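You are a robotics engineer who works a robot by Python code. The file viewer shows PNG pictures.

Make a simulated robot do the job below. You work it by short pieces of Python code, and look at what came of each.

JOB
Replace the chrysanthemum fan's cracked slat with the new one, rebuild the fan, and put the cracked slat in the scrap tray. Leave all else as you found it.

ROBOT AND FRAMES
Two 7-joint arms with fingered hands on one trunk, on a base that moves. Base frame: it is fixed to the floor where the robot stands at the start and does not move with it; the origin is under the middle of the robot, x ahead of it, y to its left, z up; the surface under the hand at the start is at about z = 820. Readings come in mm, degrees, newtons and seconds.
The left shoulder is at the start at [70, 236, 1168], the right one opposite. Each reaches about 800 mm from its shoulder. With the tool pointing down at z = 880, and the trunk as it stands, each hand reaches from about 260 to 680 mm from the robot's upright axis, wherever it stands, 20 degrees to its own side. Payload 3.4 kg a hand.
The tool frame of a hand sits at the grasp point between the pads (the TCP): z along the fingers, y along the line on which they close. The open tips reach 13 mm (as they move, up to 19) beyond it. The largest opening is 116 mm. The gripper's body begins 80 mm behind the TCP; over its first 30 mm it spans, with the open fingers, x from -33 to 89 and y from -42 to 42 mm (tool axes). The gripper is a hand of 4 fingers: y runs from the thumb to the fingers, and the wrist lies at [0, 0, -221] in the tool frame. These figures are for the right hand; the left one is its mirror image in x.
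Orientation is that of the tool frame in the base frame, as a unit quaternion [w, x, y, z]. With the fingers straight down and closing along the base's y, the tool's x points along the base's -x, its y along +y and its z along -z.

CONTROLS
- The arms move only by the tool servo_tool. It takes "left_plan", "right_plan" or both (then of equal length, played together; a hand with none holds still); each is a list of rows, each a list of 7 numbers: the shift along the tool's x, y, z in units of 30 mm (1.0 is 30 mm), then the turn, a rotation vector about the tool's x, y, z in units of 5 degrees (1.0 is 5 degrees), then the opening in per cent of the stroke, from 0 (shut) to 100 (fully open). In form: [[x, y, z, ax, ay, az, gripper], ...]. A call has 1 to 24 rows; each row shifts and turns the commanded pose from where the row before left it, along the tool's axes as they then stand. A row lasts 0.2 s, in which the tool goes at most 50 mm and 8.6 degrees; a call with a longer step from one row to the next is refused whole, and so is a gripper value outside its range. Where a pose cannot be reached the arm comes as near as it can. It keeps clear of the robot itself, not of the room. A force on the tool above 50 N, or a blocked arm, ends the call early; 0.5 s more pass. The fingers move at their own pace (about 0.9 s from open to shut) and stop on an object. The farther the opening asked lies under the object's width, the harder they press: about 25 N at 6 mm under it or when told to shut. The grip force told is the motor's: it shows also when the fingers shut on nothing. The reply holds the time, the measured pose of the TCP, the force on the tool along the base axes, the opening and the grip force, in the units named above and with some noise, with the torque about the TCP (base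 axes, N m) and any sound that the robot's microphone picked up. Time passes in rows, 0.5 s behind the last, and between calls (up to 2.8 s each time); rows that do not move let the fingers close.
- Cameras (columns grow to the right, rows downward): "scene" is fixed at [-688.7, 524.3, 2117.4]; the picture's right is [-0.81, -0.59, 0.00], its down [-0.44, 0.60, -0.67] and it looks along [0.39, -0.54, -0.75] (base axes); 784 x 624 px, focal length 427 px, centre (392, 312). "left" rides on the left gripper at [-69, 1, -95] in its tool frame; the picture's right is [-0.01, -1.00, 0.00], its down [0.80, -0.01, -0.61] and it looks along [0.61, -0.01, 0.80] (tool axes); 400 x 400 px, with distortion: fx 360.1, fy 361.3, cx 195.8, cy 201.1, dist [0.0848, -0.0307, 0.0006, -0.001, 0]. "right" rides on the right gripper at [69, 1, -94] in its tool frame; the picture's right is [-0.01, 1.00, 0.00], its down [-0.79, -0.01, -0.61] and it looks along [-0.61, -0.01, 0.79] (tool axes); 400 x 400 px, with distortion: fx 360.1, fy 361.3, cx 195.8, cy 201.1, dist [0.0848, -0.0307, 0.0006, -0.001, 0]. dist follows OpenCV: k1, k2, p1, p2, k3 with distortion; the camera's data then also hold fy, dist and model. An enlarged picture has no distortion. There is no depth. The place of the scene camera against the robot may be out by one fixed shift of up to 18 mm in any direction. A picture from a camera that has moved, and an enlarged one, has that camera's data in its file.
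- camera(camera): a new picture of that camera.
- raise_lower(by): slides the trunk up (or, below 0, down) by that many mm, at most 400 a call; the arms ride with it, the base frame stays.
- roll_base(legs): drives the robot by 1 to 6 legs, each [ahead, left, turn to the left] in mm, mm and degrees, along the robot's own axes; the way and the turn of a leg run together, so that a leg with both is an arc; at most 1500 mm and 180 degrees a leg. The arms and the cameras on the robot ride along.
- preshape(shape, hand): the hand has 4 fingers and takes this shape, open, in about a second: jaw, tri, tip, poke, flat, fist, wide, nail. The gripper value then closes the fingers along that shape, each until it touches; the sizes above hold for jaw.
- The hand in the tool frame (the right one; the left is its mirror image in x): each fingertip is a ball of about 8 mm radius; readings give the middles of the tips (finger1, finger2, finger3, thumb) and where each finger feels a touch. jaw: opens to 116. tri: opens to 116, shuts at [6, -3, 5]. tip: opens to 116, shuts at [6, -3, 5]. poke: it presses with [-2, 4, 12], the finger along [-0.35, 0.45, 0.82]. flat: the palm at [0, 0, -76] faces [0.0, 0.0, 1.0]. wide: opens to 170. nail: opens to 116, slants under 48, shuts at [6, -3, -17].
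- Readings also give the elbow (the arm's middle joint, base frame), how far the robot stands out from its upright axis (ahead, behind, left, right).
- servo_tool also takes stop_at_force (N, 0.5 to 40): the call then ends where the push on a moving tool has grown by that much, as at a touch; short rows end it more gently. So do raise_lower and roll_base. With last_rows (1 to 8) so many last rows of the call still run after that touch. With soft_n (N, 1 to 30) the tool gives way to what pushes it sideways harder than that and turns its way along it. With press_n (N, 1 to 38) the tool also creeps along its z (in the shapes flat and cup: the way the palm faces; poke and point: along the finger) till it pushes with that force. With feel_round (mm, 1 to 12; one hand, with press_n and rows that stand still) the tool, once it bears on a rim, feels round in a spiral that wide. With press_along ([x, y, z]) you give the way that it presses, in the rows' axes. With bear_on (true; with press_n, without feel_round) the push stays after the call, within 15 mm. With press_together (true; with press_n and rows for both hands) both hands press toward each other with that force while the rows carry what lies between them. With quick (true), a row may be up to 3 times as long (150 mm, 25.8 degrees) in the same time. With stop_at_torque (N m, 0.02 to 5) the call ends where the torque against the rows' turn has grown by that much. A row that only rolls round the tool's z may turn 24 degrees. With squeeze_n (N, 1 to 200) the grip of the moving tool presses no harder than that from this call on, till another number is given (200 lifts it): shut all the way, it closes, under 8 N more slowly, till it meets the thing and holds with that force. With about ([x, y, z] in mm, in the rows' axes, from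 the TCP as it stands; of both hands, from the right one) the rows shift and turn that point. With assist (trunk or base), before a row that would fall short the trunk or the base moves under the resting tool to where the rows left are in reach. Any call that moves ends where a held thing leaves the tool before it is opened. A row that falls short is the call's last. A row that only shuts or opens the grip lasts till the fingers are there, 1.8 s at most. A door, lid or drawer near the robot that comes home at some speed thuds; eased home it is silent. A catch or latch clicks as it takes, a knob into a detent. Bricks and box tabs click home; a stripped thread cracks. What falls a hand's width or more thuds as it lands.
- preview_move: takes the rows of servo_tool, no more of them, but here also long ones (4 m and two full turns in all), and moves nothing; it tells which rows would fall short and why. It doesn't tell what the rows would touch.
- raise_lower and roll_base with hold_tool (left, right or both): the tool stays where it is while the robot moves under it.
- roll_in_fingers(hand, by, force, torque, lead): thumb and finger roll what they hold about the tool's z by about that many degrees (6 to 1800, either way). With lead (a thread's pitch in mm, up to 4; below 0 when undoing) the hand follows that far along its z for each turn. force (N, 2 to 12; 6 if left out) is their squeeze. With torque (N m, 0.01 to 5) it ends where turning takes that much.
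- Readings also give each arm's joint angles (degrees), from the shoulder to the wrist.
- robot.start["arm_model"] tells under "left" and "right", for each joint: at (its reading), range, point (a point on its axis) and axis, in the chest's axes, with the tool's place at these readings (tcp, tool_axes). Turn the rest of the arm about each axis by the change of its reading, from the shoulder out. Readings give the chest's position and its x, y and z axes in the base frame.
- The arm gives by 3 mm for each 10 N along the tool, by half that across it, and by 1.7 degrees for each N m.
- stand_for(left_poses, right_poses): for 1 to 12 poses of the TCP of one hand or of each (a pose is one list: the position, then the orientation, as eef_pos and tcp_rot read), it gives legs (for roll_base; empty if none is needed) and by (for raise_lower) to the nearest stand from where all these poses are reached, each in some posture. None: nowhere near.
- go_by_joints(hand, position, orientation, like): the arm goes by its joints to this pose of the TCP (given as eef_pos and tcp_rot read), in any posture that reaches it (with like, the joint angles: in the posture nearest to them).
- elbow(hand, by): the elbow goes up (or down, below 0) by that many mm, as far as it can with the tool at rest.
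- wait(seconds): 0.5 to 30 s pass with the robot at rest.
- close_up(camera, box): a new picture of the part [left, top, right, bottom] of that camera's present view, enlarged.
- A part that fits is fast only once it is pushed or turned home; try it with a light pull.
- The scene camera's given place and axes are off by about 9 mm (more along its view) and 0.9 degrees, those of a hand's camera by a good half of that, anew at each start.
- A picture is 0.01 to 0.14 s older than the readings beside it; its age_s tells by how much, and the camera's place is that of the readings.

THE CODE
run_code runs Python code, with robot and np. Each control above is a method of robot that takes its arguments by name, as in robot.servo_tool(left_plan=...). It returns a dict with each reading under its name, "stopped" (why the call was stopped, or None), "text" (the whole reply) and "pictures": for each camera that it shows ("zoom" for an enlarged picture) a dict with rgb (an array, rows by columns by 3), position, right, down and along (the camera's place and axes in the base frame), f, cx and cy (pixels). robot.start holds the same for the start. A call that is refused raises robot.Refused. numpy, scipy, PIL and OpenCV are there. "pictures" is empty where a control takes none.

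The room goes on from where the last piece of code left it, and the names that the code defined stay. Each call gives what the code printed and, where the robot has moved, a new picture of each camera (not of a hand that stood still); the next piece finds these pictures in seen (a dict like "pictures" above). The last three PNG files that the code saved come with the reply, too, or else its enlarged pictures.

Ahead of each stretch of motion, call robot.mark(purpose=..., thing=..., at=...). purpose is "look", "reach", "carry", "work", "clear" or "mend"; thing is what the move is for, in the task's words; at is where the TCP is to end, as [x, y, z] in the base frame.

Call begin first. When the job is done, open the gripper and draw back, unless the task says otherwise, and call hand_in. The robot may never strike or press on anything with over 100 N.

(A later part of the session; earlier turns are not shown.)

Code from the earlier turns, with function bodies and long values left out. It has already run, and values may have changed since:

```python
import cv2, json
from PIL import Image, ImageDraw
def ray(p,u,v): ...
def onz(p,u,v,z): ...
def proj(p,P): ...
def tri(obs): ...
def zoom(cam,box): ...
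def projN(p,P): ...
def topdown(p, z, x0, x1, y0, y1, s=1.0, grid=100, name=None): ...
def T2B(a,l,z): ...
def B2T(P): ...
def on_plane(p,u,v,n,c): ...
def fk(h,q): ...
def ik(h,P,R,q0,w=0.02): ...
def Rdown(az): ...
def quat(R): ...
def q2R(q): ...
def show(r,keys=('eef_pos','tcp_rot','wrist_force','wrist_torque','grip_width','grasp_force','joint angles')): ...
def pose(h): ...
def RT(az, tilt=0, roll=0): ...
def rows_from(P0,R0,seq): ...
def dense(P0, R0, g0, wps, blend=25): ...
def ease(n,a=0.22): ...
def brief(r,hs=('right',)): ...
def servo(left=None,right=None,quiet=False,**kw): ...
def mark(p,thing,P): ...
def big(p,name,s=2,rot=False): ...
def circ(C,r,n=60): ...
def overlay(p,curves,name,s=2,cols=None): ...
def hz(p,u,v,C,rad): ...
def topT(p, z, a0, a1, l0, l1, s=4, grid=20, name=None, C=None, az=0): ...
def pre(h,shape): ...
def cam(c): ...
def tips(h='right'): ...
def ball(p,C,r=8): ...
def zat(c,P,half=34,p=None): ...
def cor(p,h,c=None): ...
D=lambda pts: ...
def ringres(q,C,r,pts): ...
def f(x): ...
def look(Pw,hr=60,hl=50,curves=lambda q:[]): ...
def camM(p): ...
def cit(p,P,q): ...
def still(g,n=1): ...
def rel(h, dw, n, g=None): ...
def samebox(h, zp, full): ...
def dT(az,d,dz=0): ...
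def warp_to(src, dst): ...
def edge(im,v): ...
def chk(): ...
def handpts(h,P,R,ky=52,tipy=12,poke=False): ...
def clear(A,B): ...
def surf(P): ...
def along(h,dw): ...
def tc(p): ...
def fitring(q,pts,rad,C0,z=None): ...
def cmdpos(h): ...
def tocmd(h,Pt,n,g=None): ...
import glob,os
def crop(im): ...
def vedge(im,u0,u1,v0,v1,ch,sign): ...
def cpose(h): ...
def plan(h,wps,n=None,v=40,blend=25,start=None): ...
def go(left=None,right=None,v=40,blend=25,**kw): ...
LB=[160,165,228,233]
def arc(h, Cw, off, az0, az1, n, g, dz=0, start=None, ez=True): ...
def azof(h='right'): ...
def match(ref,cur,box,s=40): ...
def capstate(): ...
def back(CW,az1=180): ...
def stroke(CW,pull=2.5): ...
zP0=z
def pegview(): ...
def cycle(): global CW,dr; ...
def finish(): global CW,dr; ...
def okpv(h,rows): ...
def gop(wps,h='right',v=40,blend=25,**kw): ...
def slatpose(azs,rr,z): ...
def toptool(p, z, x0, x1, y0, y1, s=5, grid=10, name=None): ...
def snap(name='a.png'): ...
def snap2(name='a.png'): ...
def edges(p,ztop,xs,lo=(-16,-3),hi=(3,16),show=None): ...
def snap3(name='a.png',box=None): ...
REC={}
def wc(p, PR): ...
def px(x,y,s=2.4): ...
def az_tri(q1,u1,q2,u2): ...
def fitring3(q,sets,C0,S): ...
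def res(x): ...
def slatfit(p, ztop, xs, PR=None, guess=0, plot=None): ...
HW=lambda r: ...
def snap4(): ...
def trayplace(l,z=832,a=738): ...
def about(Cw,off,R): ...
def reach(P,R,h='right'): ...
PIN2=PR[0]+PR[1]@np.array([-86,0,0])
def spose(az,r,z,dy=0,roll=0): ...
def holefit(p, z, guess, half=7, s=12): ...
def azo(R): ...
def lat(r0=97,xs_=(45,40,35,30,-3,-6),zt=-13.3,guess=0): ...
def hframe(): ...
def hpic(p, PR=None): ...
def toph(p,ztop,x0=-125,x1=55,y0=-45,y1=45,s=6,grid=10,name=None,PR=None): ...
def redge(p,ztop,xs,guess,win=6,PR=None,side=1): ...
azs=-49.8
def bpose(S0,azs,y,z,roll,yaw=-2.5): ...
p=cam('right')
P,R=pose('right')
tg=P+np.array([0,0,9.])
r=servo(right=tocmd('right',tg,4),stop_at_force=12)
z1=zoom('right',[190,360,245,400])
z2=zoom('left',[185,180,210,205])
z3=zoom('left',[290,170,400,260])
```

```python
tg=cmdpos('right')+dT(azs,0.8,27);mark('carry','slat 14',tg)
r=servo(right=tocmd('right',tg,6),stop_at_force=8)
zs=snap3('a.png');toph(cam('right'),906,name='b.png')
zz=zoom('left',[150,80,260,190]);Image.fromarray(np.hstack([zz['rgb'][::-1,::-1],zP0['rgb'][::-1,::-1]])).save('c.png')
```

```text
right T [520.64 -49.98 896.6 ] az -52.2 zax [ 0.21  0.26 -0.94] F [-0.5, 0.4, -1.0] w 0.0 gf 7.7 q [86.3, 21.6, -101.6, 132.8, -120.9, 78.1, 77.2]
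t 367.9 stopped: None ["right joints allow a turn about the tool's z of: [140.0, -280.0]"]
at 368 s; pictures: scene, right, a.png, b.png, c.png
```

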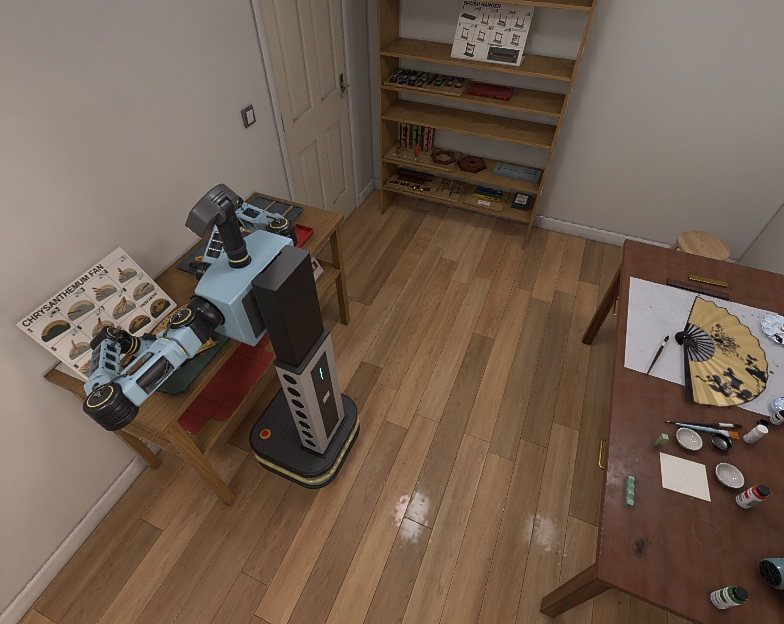

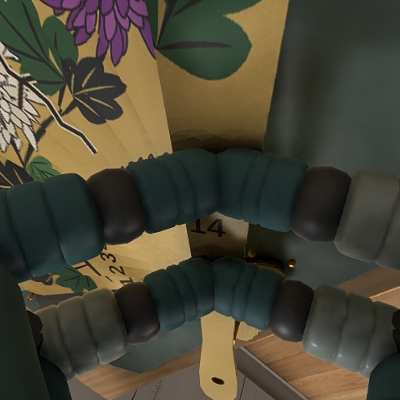

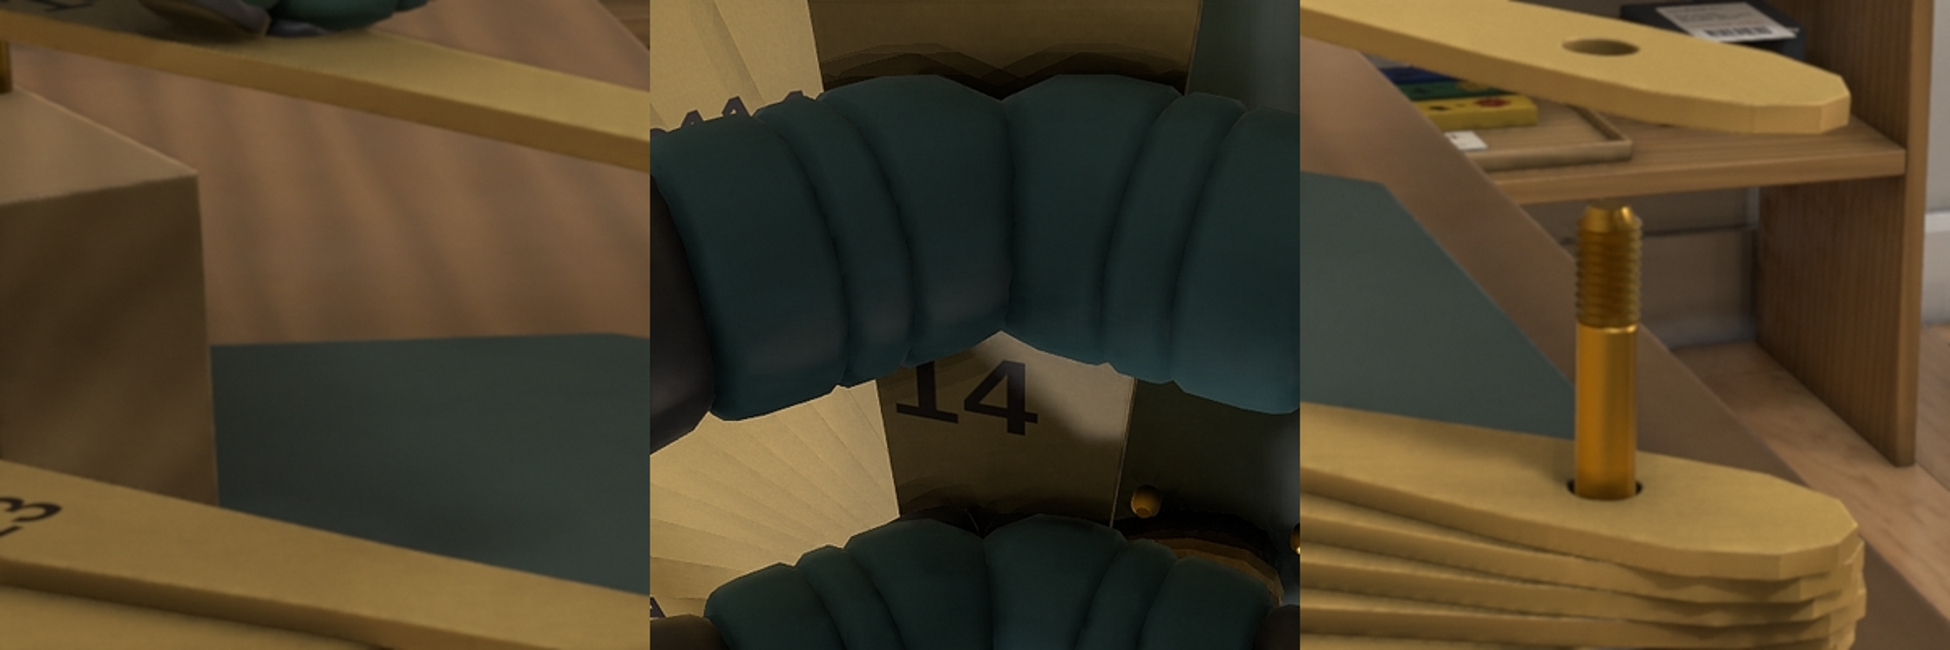

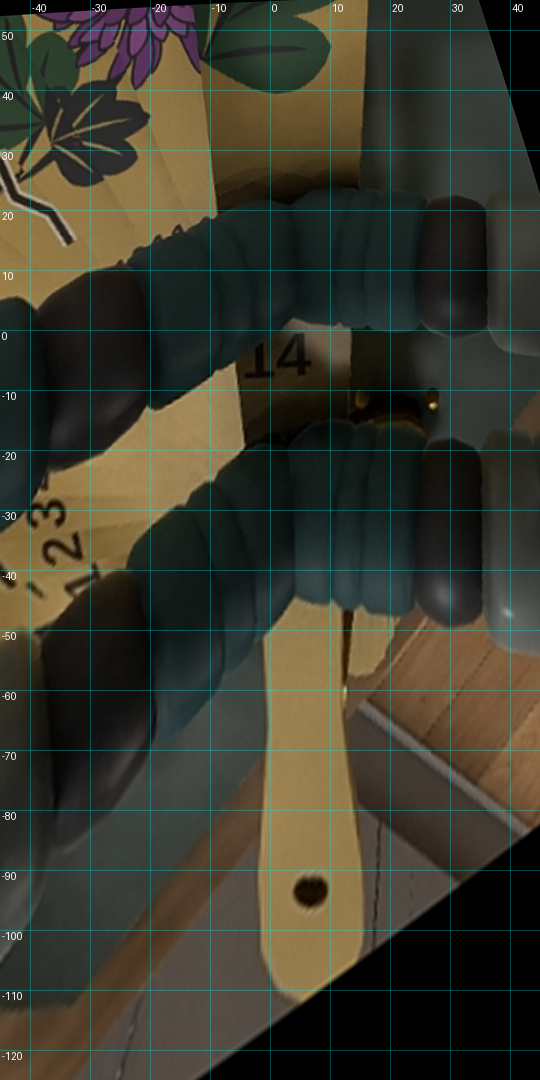

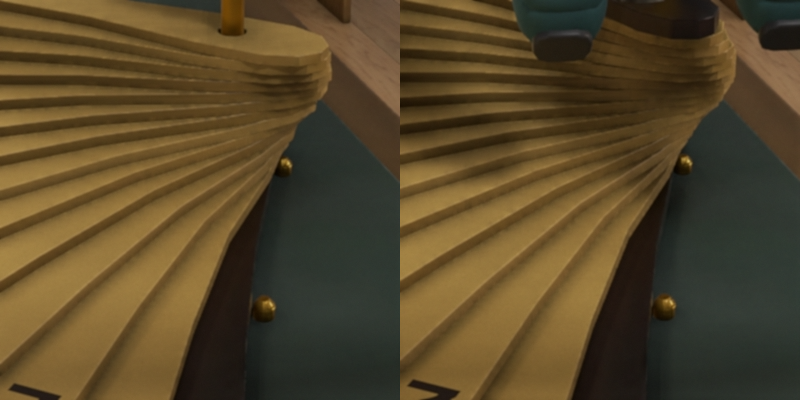

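```python
REC['s14']=dict(PR=pose('right'),pr=cam('right'),pl=zoom('left',LB),roll=20)
def railpose(l,az,z,a=738,y0=3.5,yaw=-2.3,roll=20):
    # slat centre line through T(a,l) at azimuth az; the centre line lies y0 right of the TCP
    return T2B(a,l,z)+dT(az-90,-y0),RT(az+yaw,0,roll)
Pt,Rt=railpose(-421,11,843)
mark('carry','slat 14',Pt)
r=gop([(T2B(560,-110,918),RT(-42,0,20),0),(T2B(715,-380,895),RT(5,0,20),0),(Pt,Rt,0)],v=40,blend=50)
pr=cam('right');q=wc(pr,pose('right'));topT(q,836.8,610,860,-520,-300,4,20,'a.png')
```

```text
right T [ 740.64 -416.7   843.  ] az 8.4 zax [-0.12  0.32 -0.94] F [-1.0, -1.3, -0.4] w 0.0 gf 7.3 q [80.5, 55.0, -98.5, 65.9, -67.2, 73.0, -94.1]
t 371.2 stopped: None ["right joints allow a turn about the tool's z of: [280.0, -80.0]"]
at 371 s; pictures: scene, right, a.png
```

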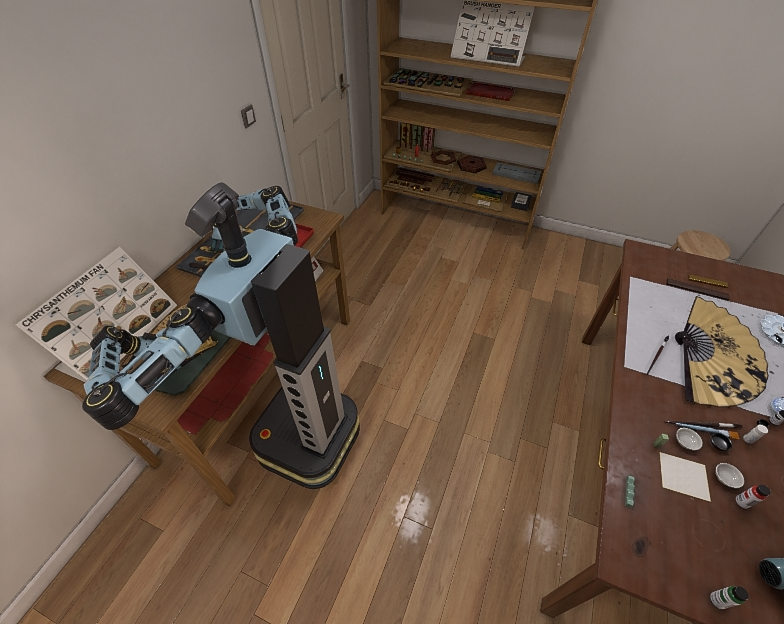

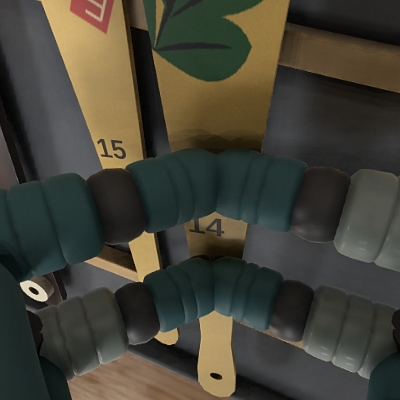

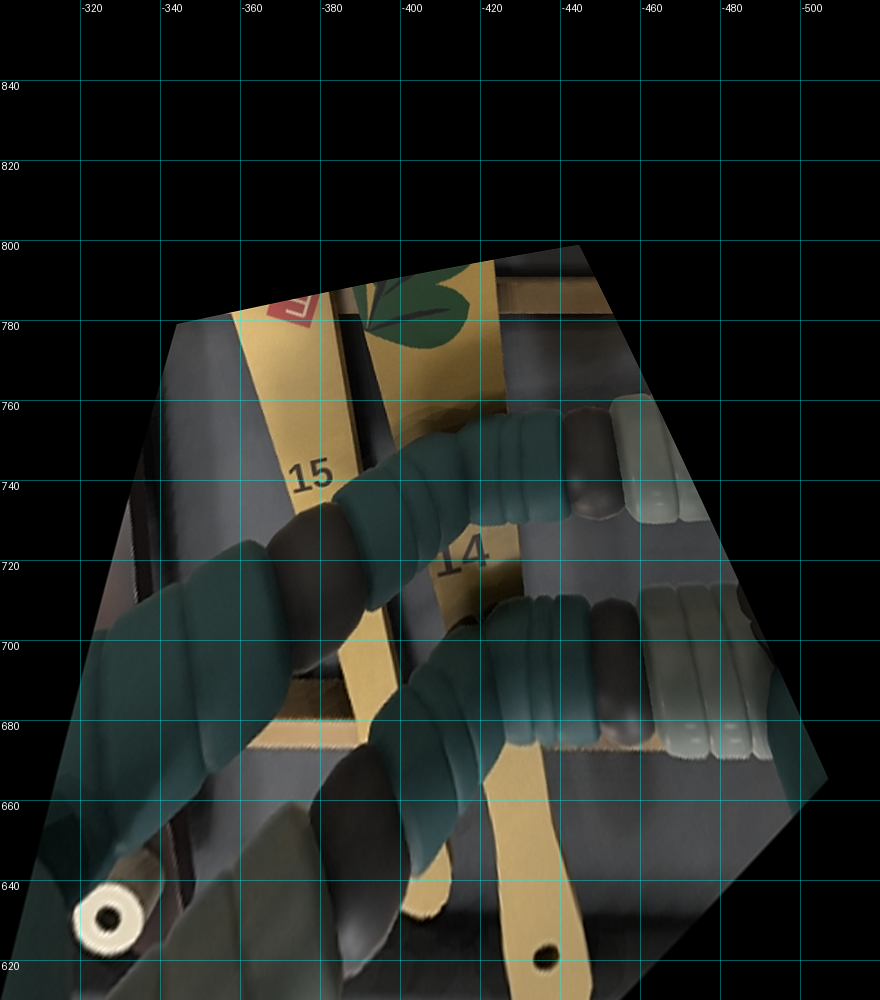

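```python
Pt,Rt=railpose(-421,11,823.3);mark('carry','slat 14',Pt)
rows=plan('right',[(Pt,Rt,0)],n=6)+still(0,2)
r=servo(right=rows,stop_at_force=16)
pr=cam('right');q=wc(pr,pose('right'));topT(q,836.8,610,860,-520,-300,4,20,'a.png');toph(pr,836.8,name='b.png');print(r['right_fingertips'],r['right_wrist_torque'] if 'right_wrist_torque' in r else r.keys())
```

```text
right T [ 737.64 -418.18  825.4 ] az 8.8 zax [-0.12  0.32 -0.94] F [-0.1, 0.1, 7.6] w 0.0 gf 7.6 q [78.3, 53.7, -98.5, 63.6, -67.1, 71.6, -96.1]
t 373.0 stopped: None ["right joints allow a turn about the tool's z of: [280.0, -70.0]"]
[[19.3, 4.1, -20.2], [-19.0, 3.0, -19.7], [-19.3, -5.4, -19.0], [18.6, -4.6, -19.1]] [-0.11, 0.03, 0.05]
at 373 s; pictures: scene, right, a.png, b.png
```

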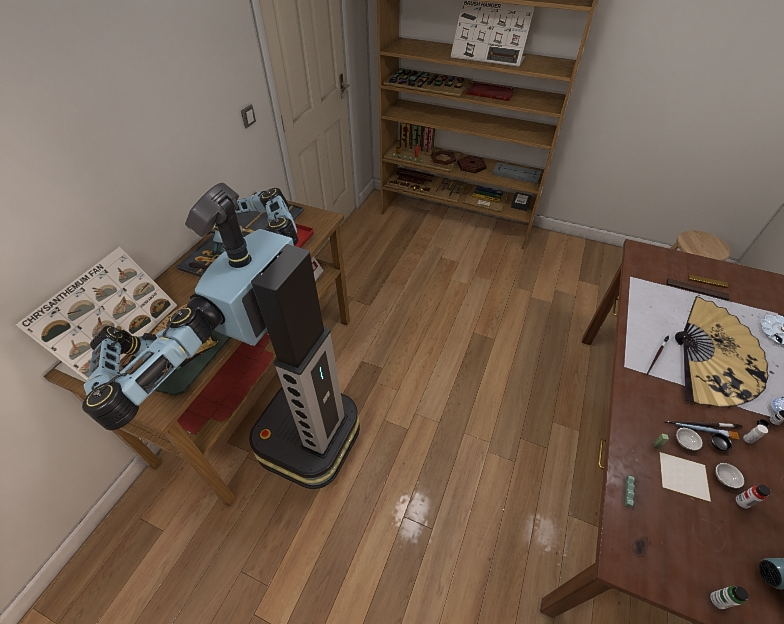

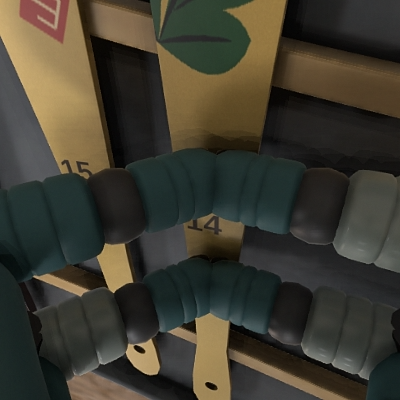

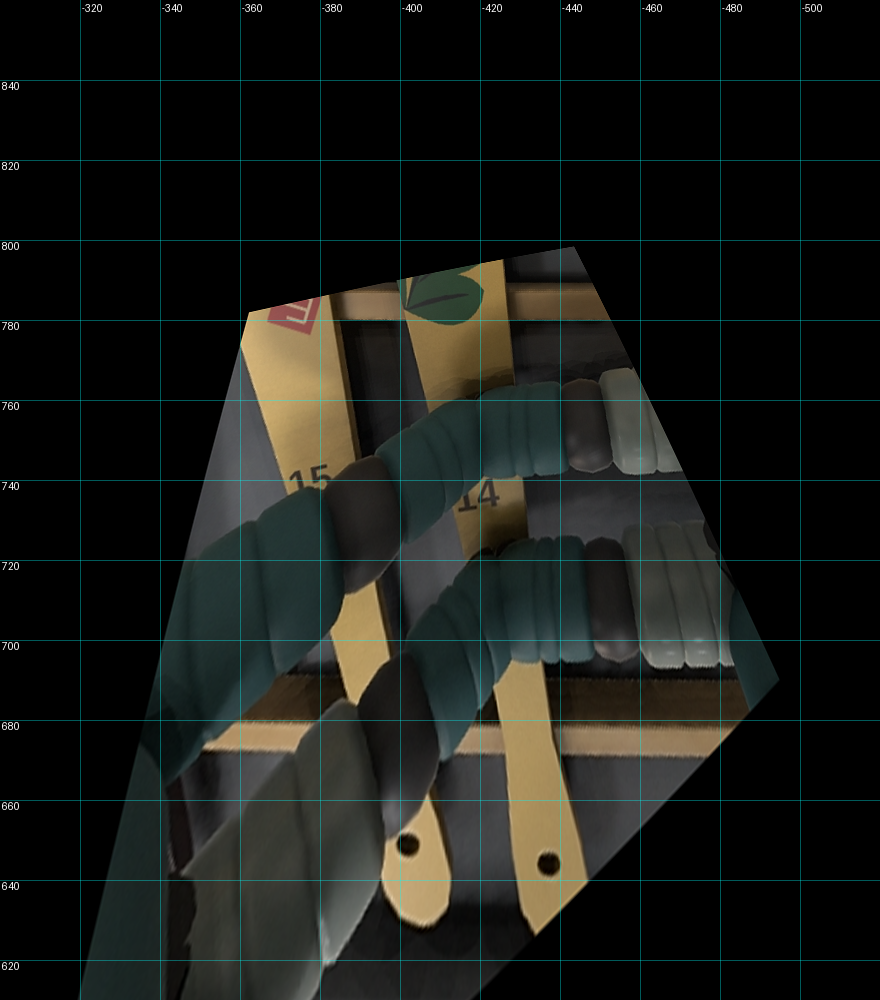

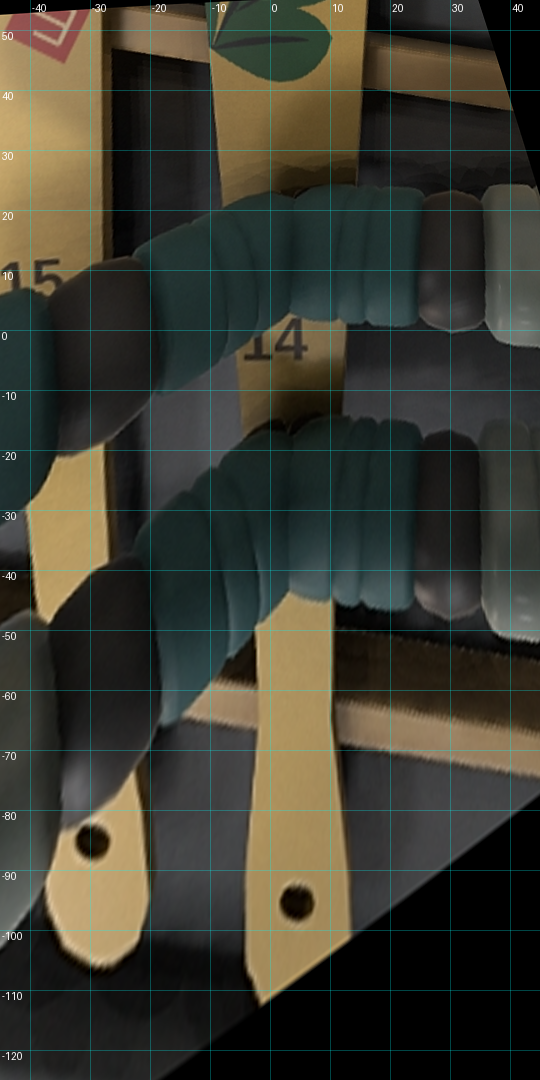

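```python
def release_rows(roll1=10,g1=8.,gs=(2.,5.,8.),side=0.):
    Pc,Rc=cpose('right');az=azo(Rc)
    L0=Pc+Rc@np.array([0,-3.7,-10.]);R1=RT(az,0,roll1);w=g1*1.16
    P1=L0-R1@np.array([0,-(w/2+7),-9.2])+dT(az-90,side)
    rows=plan('right',[(P1,R1,g1)],n=len(gs))
    for r_,g in zip(rows,gs):r_[6]=float(g)
    return rows,P1
rows,P1=release_rows();mark('clear','slat 14',P1);print(B2T(P1))
r=servo(right=rows+still(8,1))
pr=cam('right');q=wc(pr,pose('right'));topT(q,836.8,610,860,-520,-300,4,20,'a.png');toph(pr,836.8,name='b.png');print(r['right_fingertips'])
```

```text
[ 738.61 -427.19  822.5 ]
right T [ 738.59 -425.87  824.2 ] az 9.0 zax [-0.06  0.17 -0.98] F [0.1, 0.8, 6.0] w 10.1 gf 0.0 q [85.8, 54.3, -107.1, 71.4, -75.0, 68.4, -86.5]
t 374.4 stopped: None ['right_touch: [-, -, [-21.0, -9.0, -9.1], [22.9, -10.1, -8.1]]', "right joints allow a turn about the tool's z of: [260.0, -80.0]"]
[[19.0, 14.1, -17.6], [-19.2, 13.7, -17.8], [-18.7, -11.8, -18.0], [18.9, -13.3, -18.1]]
at 374 s; pictures: scene, right, a.png, b.png
```

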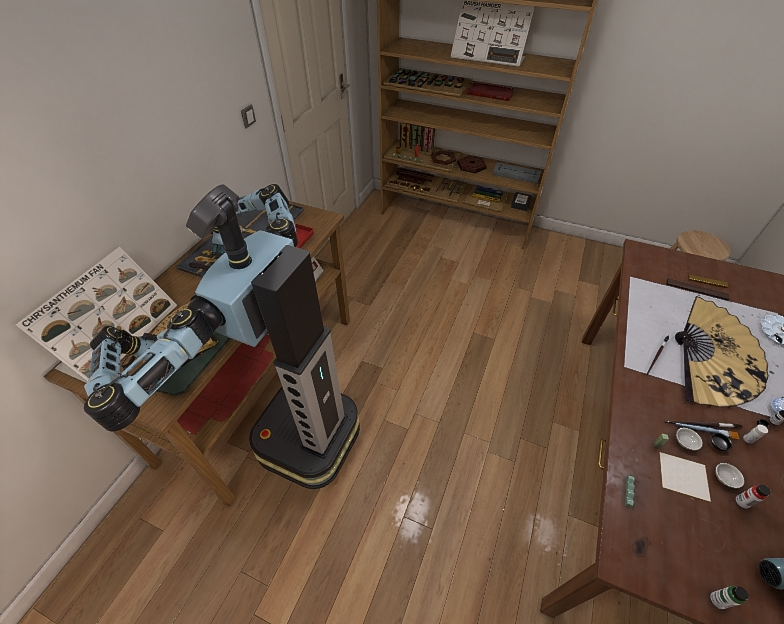

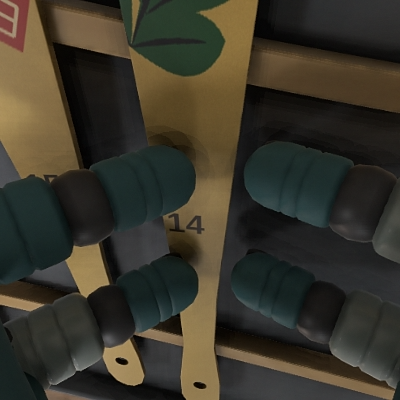

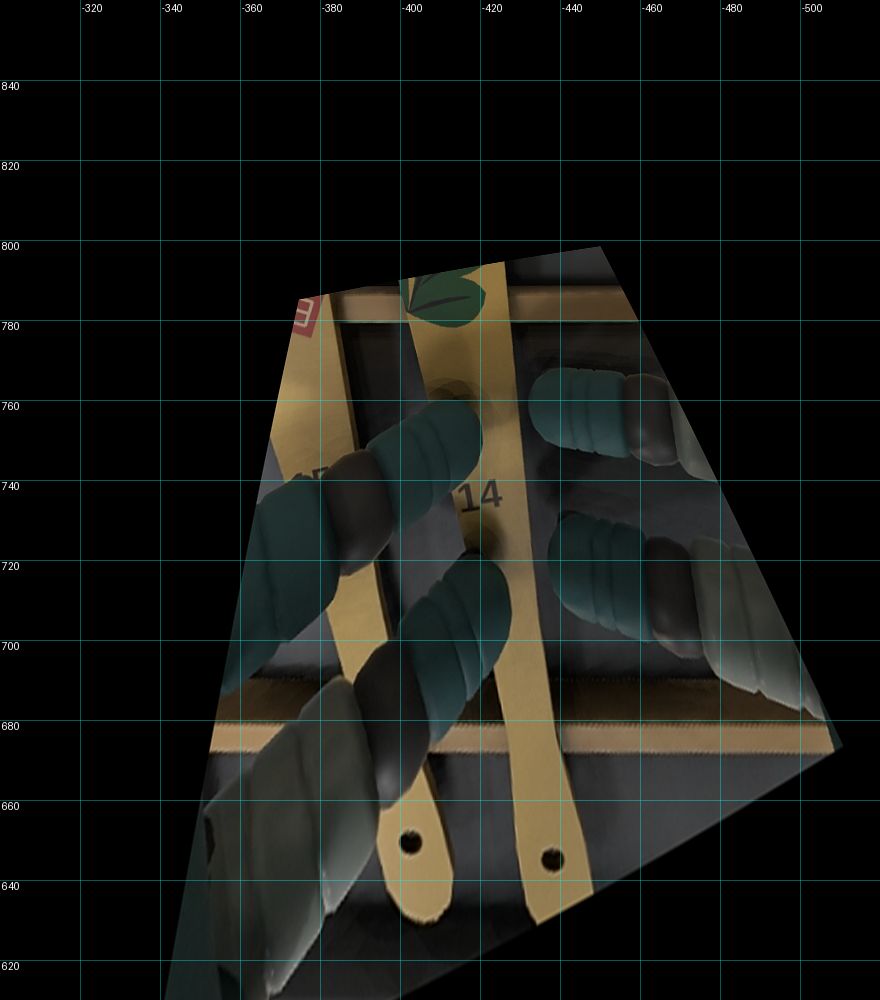

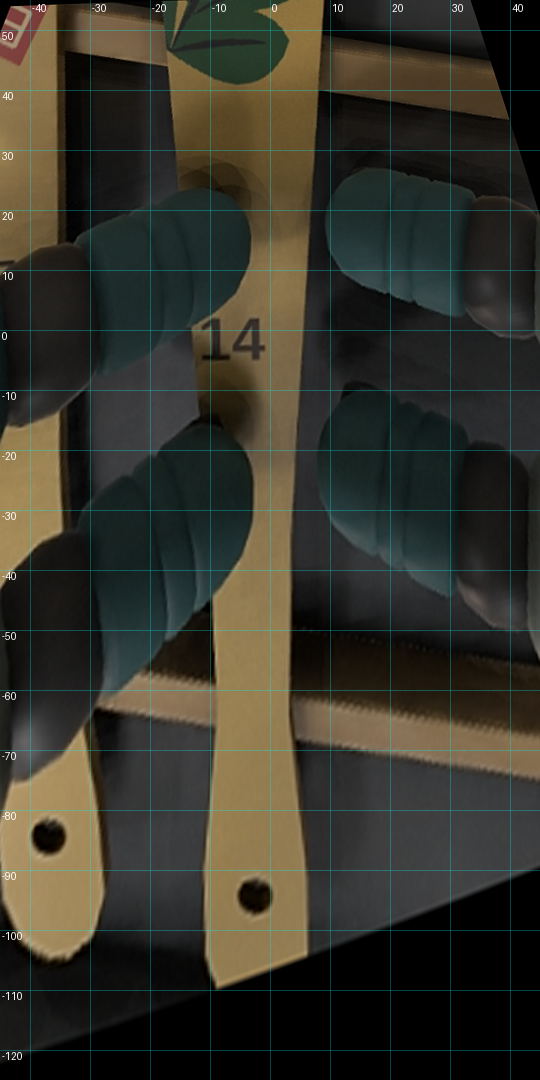

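```python
RAIL={'guard':(642,-340,8),15:(650,-403,13.5),14:(645,-438,10.2)}
XS=[48,38,0,-55,-65]
EREF=redge(p,871.5,XS,7.5,win=5,PR=(T2B(516,-53.76,860.7),RT(-52.4,0,13)));print(EREF)
def saz(k): return (8-k)*8.6+1.7
def stop_(k): return 871.5-2.5*(14-k)
def prepose(k,dz):
    az=saz(k);return PIN2*np.array([1,1,0])+dT(az,99.3,stop_(k)-10.8+dz)+dT(az-90,1.4),RT(az-2.5,0,13)
def tofan(k,via=None):
    Ph,Rh=prepose(k,13);P,R=cpose('right');az=azo(R)
    mark('reach','slat %d'%k,Ph)
    wp=[(P+dT(az-90,3,45),R,8),(T2B(*(via or (640,-250,905))),RT((az+saz(k))/2,0,12),6),(Ph+np.array([0,0,30.]),Rh,5.5),(Ph,Rh,5.5)]
    return gop(wp,v=40,blend=35)
def measure(k):
    pr=cam('right');E=redge(pr,stop_(k),XS,7.5,win=5);toph(pr,stop_(k),name='b.png');print(np.c_[E,E[:,1]-EREF[:,1]].round(2));return E
print(PIN2,B2T(PIN2))
r=tofan(13);E=measure(13);zs=snap3()
```

```text
[[ 48.     9.    10.27]
 [ 38.     8.7    8.69]
 [  0.     7.4    4.83]
 [-55.     6.6    4.72]
 [-65.     6.5    4.08]]
[437.14 121.14   0.  ] [453.04  22.86   0.  ]
right T [525.84 -44.58 872.5 ] az -43.9 zax [ 0.11  0.19 -0.98] F [0.2, 0.1, -0.5] w 6.9 gf 0.1 q [90.0, 18.2, -105.8, 124.6, -110.7, 71.0, 64.0]
t 378.1 stopped: None ["right joints allow a turn about the tool's z of: [140.0, -240.0]"]
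[[ 48.     4.2    3.84  -4.8 ]
 [ 38.    10.7    7.96   2.  ]
 [  0.     5.8    5.23  -1.6 ]
 [-55.     6.8    4.99   0.2 ]
 [-65.     6.8    4.4    0.3 ]]
at 378 s; pictures: scene, right, b.png, a.png
```

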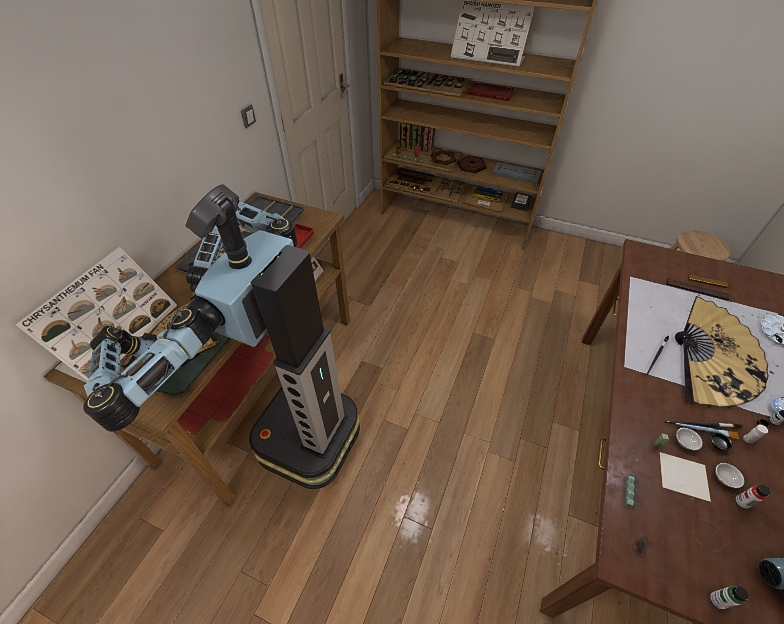

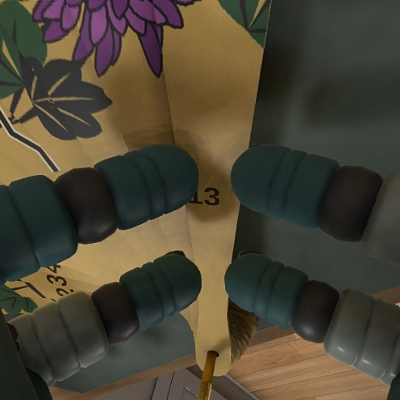

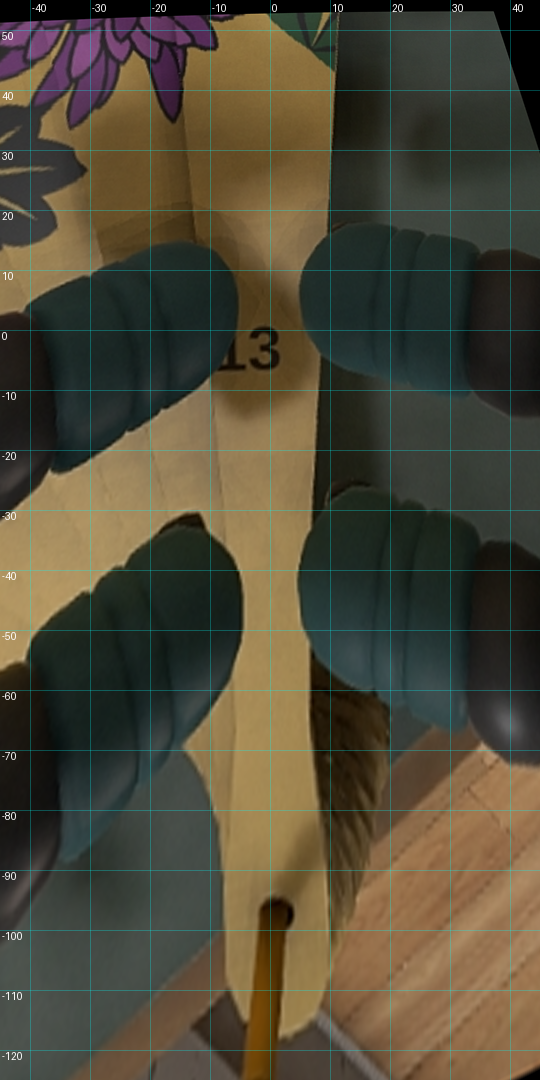

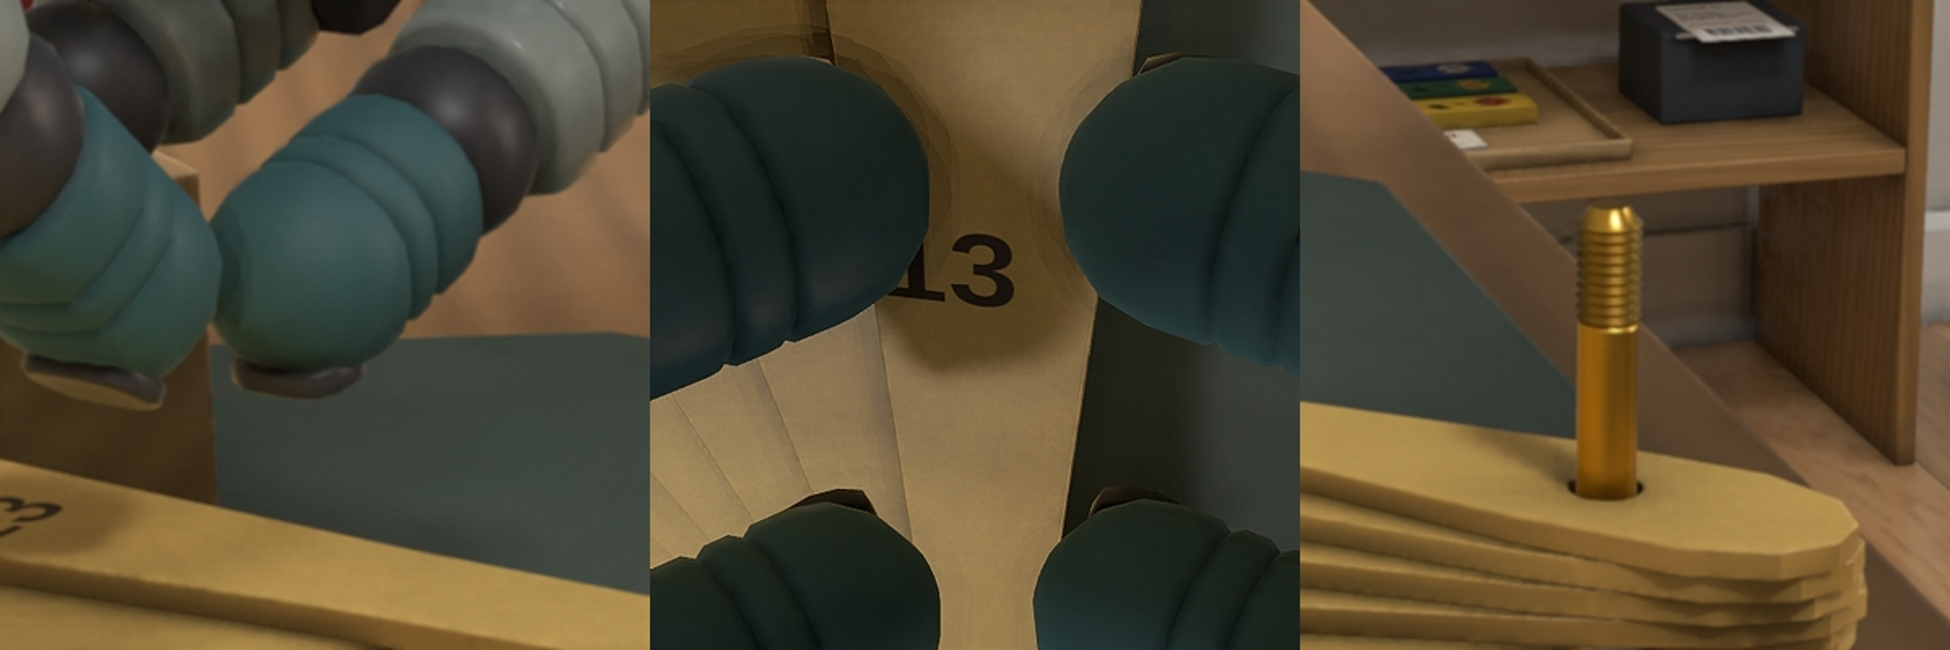

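```python
def land(k,dy,dyaw=0,dx=0,dz=0):
    P,R=pose('right');az=azo(R)
    Pt=P*np.array([1,1,0])+dT(az-90,dy,stop_(k)-13.5+dz)+dT(az,dx);Rt=RT(az+dyaw,0,13)
    mark('reach','slat %d'%k,Pt)
    rows=plan('right',[(Pt,Rt,5.5)],n=5)
    r=servo(right=rows,stop_at_force=15);print(r['right_fingertips']);return r
XS=[38,30,-8,-55,-65]
EREF=redge(p,871.5,XS,7.5,win=5,PR=(T2B(516,-53.76,860.7),RT(-52.4,0,13)));print(EREF[:,1])
r=land(13,1.2,-1);E=measure(13);zs=snap3()
```

```text
[8.7 8.4 7.  6.6 6.5]
right T [525.29 -44.77 858.6 ] az -44.5 zax [ 0.12  0.19 -0.97] F [0.1, 0.8, 7.4] w 7.4 gf 0.1 q [88.9, 17.6, -108.4, 124.1, -114.1, 69.5, 66.1]
t 379.4 stopped: None ['right_touch: [[18.7, 6.0, -12.3], -, [-19.1, -7.5, -9.1], [23.1, -9.3, -8.8]]', "right joints allow a turn about the tool's z of: [150.0, -250.0]"]
[[19.3, 11.1, -18.1], [-19.6, 10.7, -17.6], [-18.9, -11.8, -18.2], [18.8, -11.6, -18.0]]
[[ 38.     8.9    8.46   0.2 ]
 [ 30.     8.6    5.44   0.2 ]
 [ -8.     7.1    5.18   0.1 ]
 [-55.     6.2    4.17  -0.4 ]
 [-65.     6.6    4.83   0.1 ]]
at 379 s; pictures: scene, right, b.png, a.png
```

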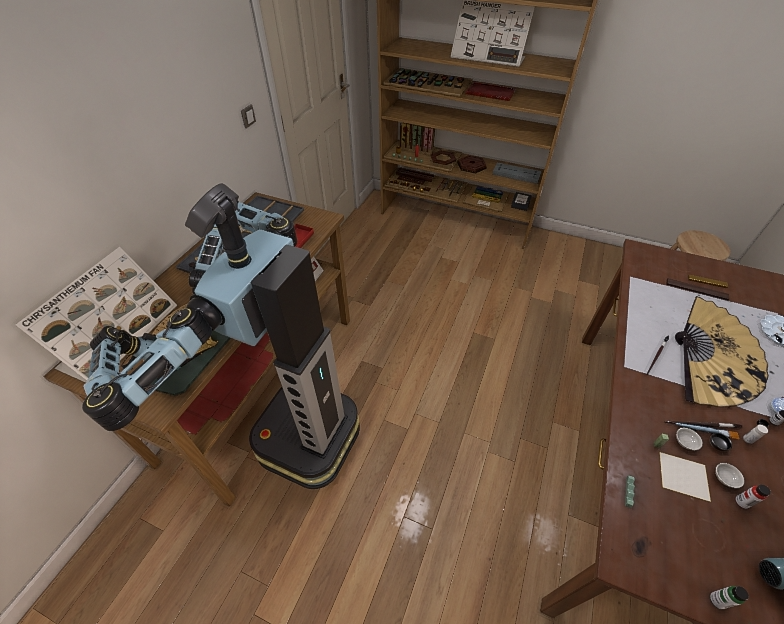

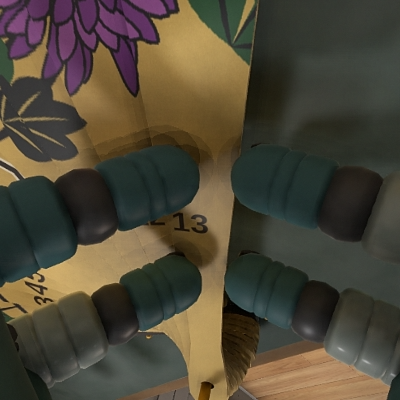

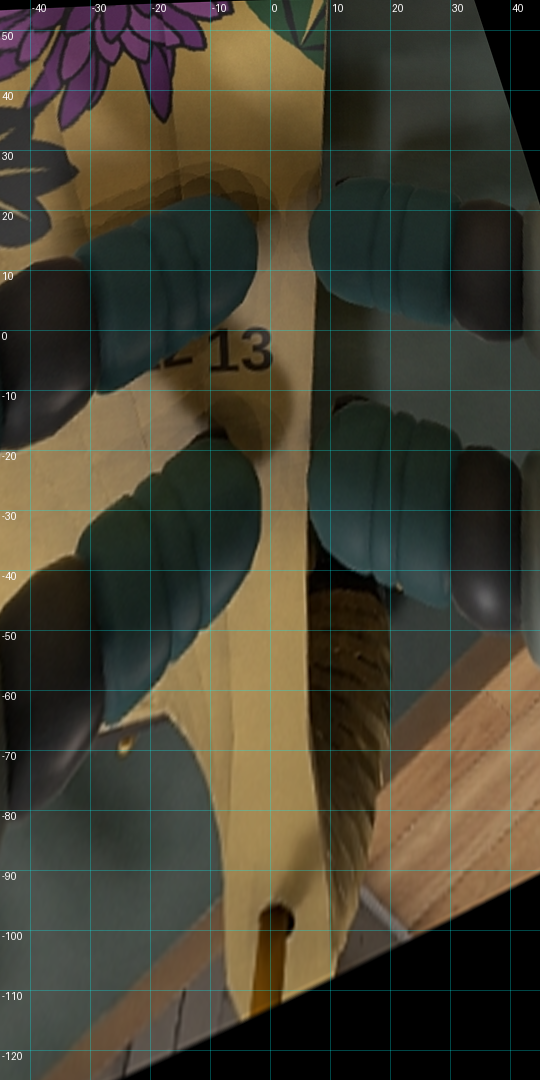

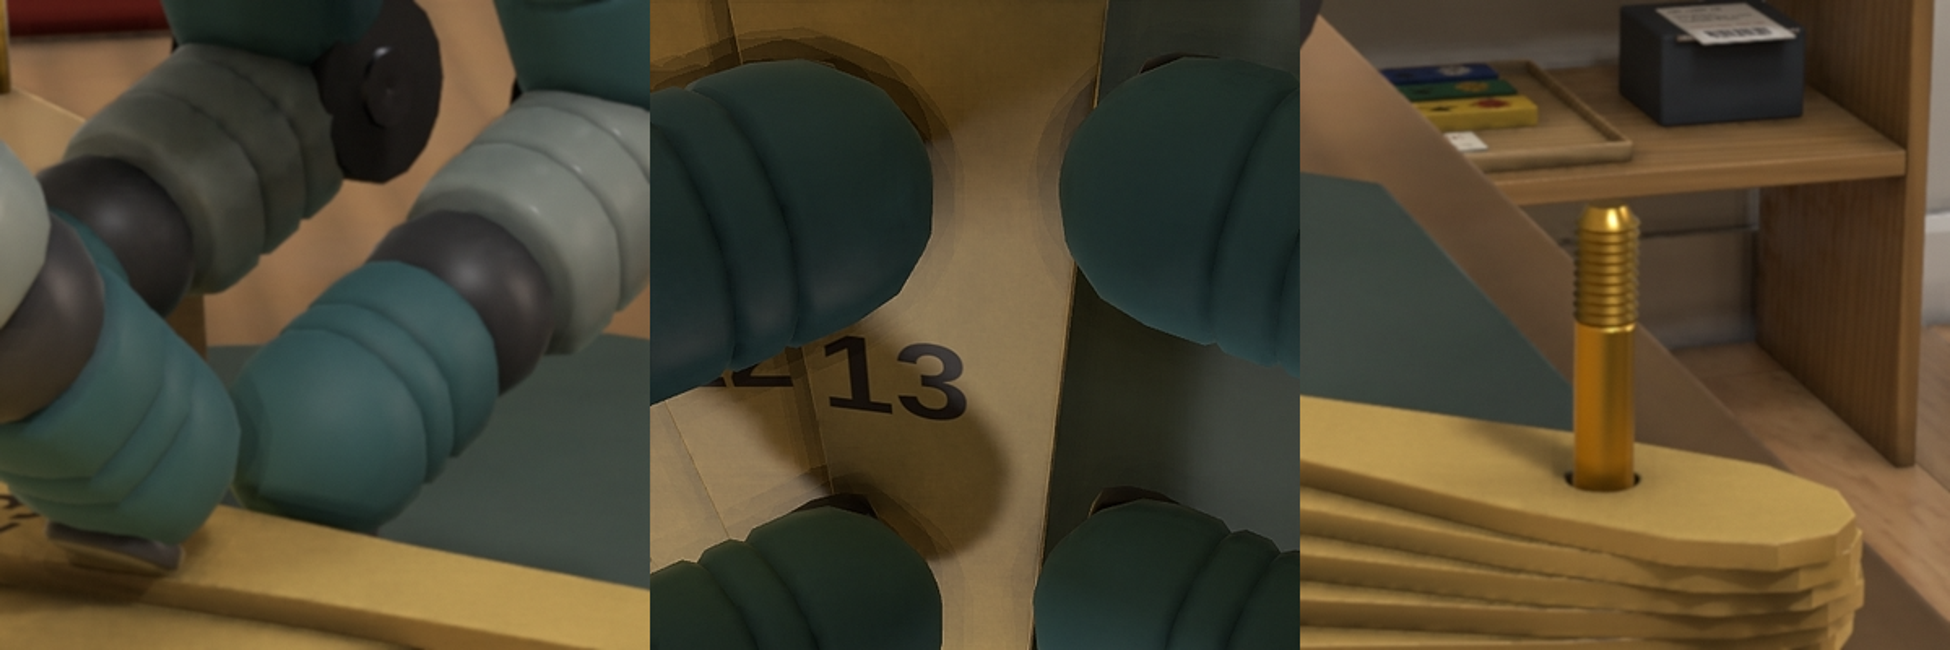

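```python
def shut(k,shift=10.3):
    Pc,Rc=cpose('right');az=azo(Rc)
    Cr=Pc+Rc@np.array([0,11.5,-18.]);R1=RT(az,0,20);P1=Cr+dT(az-90,-shift,-0.3)-R1@np.array([0,6.3,-18.])
    mark('reach','slat %d'%k,P1)
    rows=plan('right',[(P1,R1,0)],n=4)
    for r_ in rows:r_[6]=0.
    r=servo(right=rows+still(0,2),squeeze_n=7.5);print(r['right_fingertips']);return r
def lift1(k,dz=10,out=1.0):
    P,R=pose('right');tg=P+dT(azo(R),out,dz);mark('carry','slat %d'%k,tg)
    r=servo(right=tocmd('right',tg,4),stop_at_force=12);print(r['right_fingertips']);return r
def holeview(name='c.png'):
    z1=zoom('right',[185,350,245,400]);z2=zoom('left',[175,170,220,215])
    Image.fromarray(np.hstack([cv2.resize(z1['rgb'],(780,650)),cv2.resize(z2['rgb'][::-1,::-1],(650,650))])).save(name)
r=shut(13);zs=snap3('b.png')
r=lift1(13);zs=snap3();holeview()
```

```text
right T [527.37 -43.69 857.6 ] az -44.7 zax [ 0.18  0.29 -0.94] F [-2.6, -8.2, 8.2] w 1.3 gf 5.1 q [87.7, 20.1, -110.2, 128.1, -124.6, 67.3, 71.0]
t 380.6 stopped: None ['right_touch: [[18.9, 4.1, -14.2], [-17.6, 4.5, -13.6], [-14.9, -2.4, -11.5], [21.9, -2.0, -12.1]]', "right joints allow a turn about the tool's z of: [150.0, -220.0]"]
[[19.4, 8.5, -19.0], [-18.8, 8.4, -17.6], [-18.1, -5.8, -20.2], [19.3, -6.0, -19.2]]
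right T [525.55 -44.52 861.6 ] az -44.5 zax [ 0.18  0.29 -0.94] F [-1.8, -3.3, -0.2] w 0.0 gf 5.0 q [88.1, 20.5, -109.8, 129.1, -124.4, 67.9, 71.3]
t 381.9 stopped: stopped in row 4 (right hand): the held thing left the tool; the commanded pose is now the measured one ['right_touch: [[18.0, 1.9, -14.0], [-18.8, 1.8, -13.3], -, [22.3, -1.4, -12.9]]', "right joints allow a turn about the tool's z of: [150.0, -230.0]", 'stopped in row 4 (right hand): the held thing left the tool; the commanded pose is now the measured one']
[[18.3, 6.0, -19.1], [-18.9, 6.1, -18.4], [-19.9, -5.1, -20.2], [18.4, -6.0, -18.8]]
at 382 s; pictures: scene, right, b.png, a.png, c.png
```

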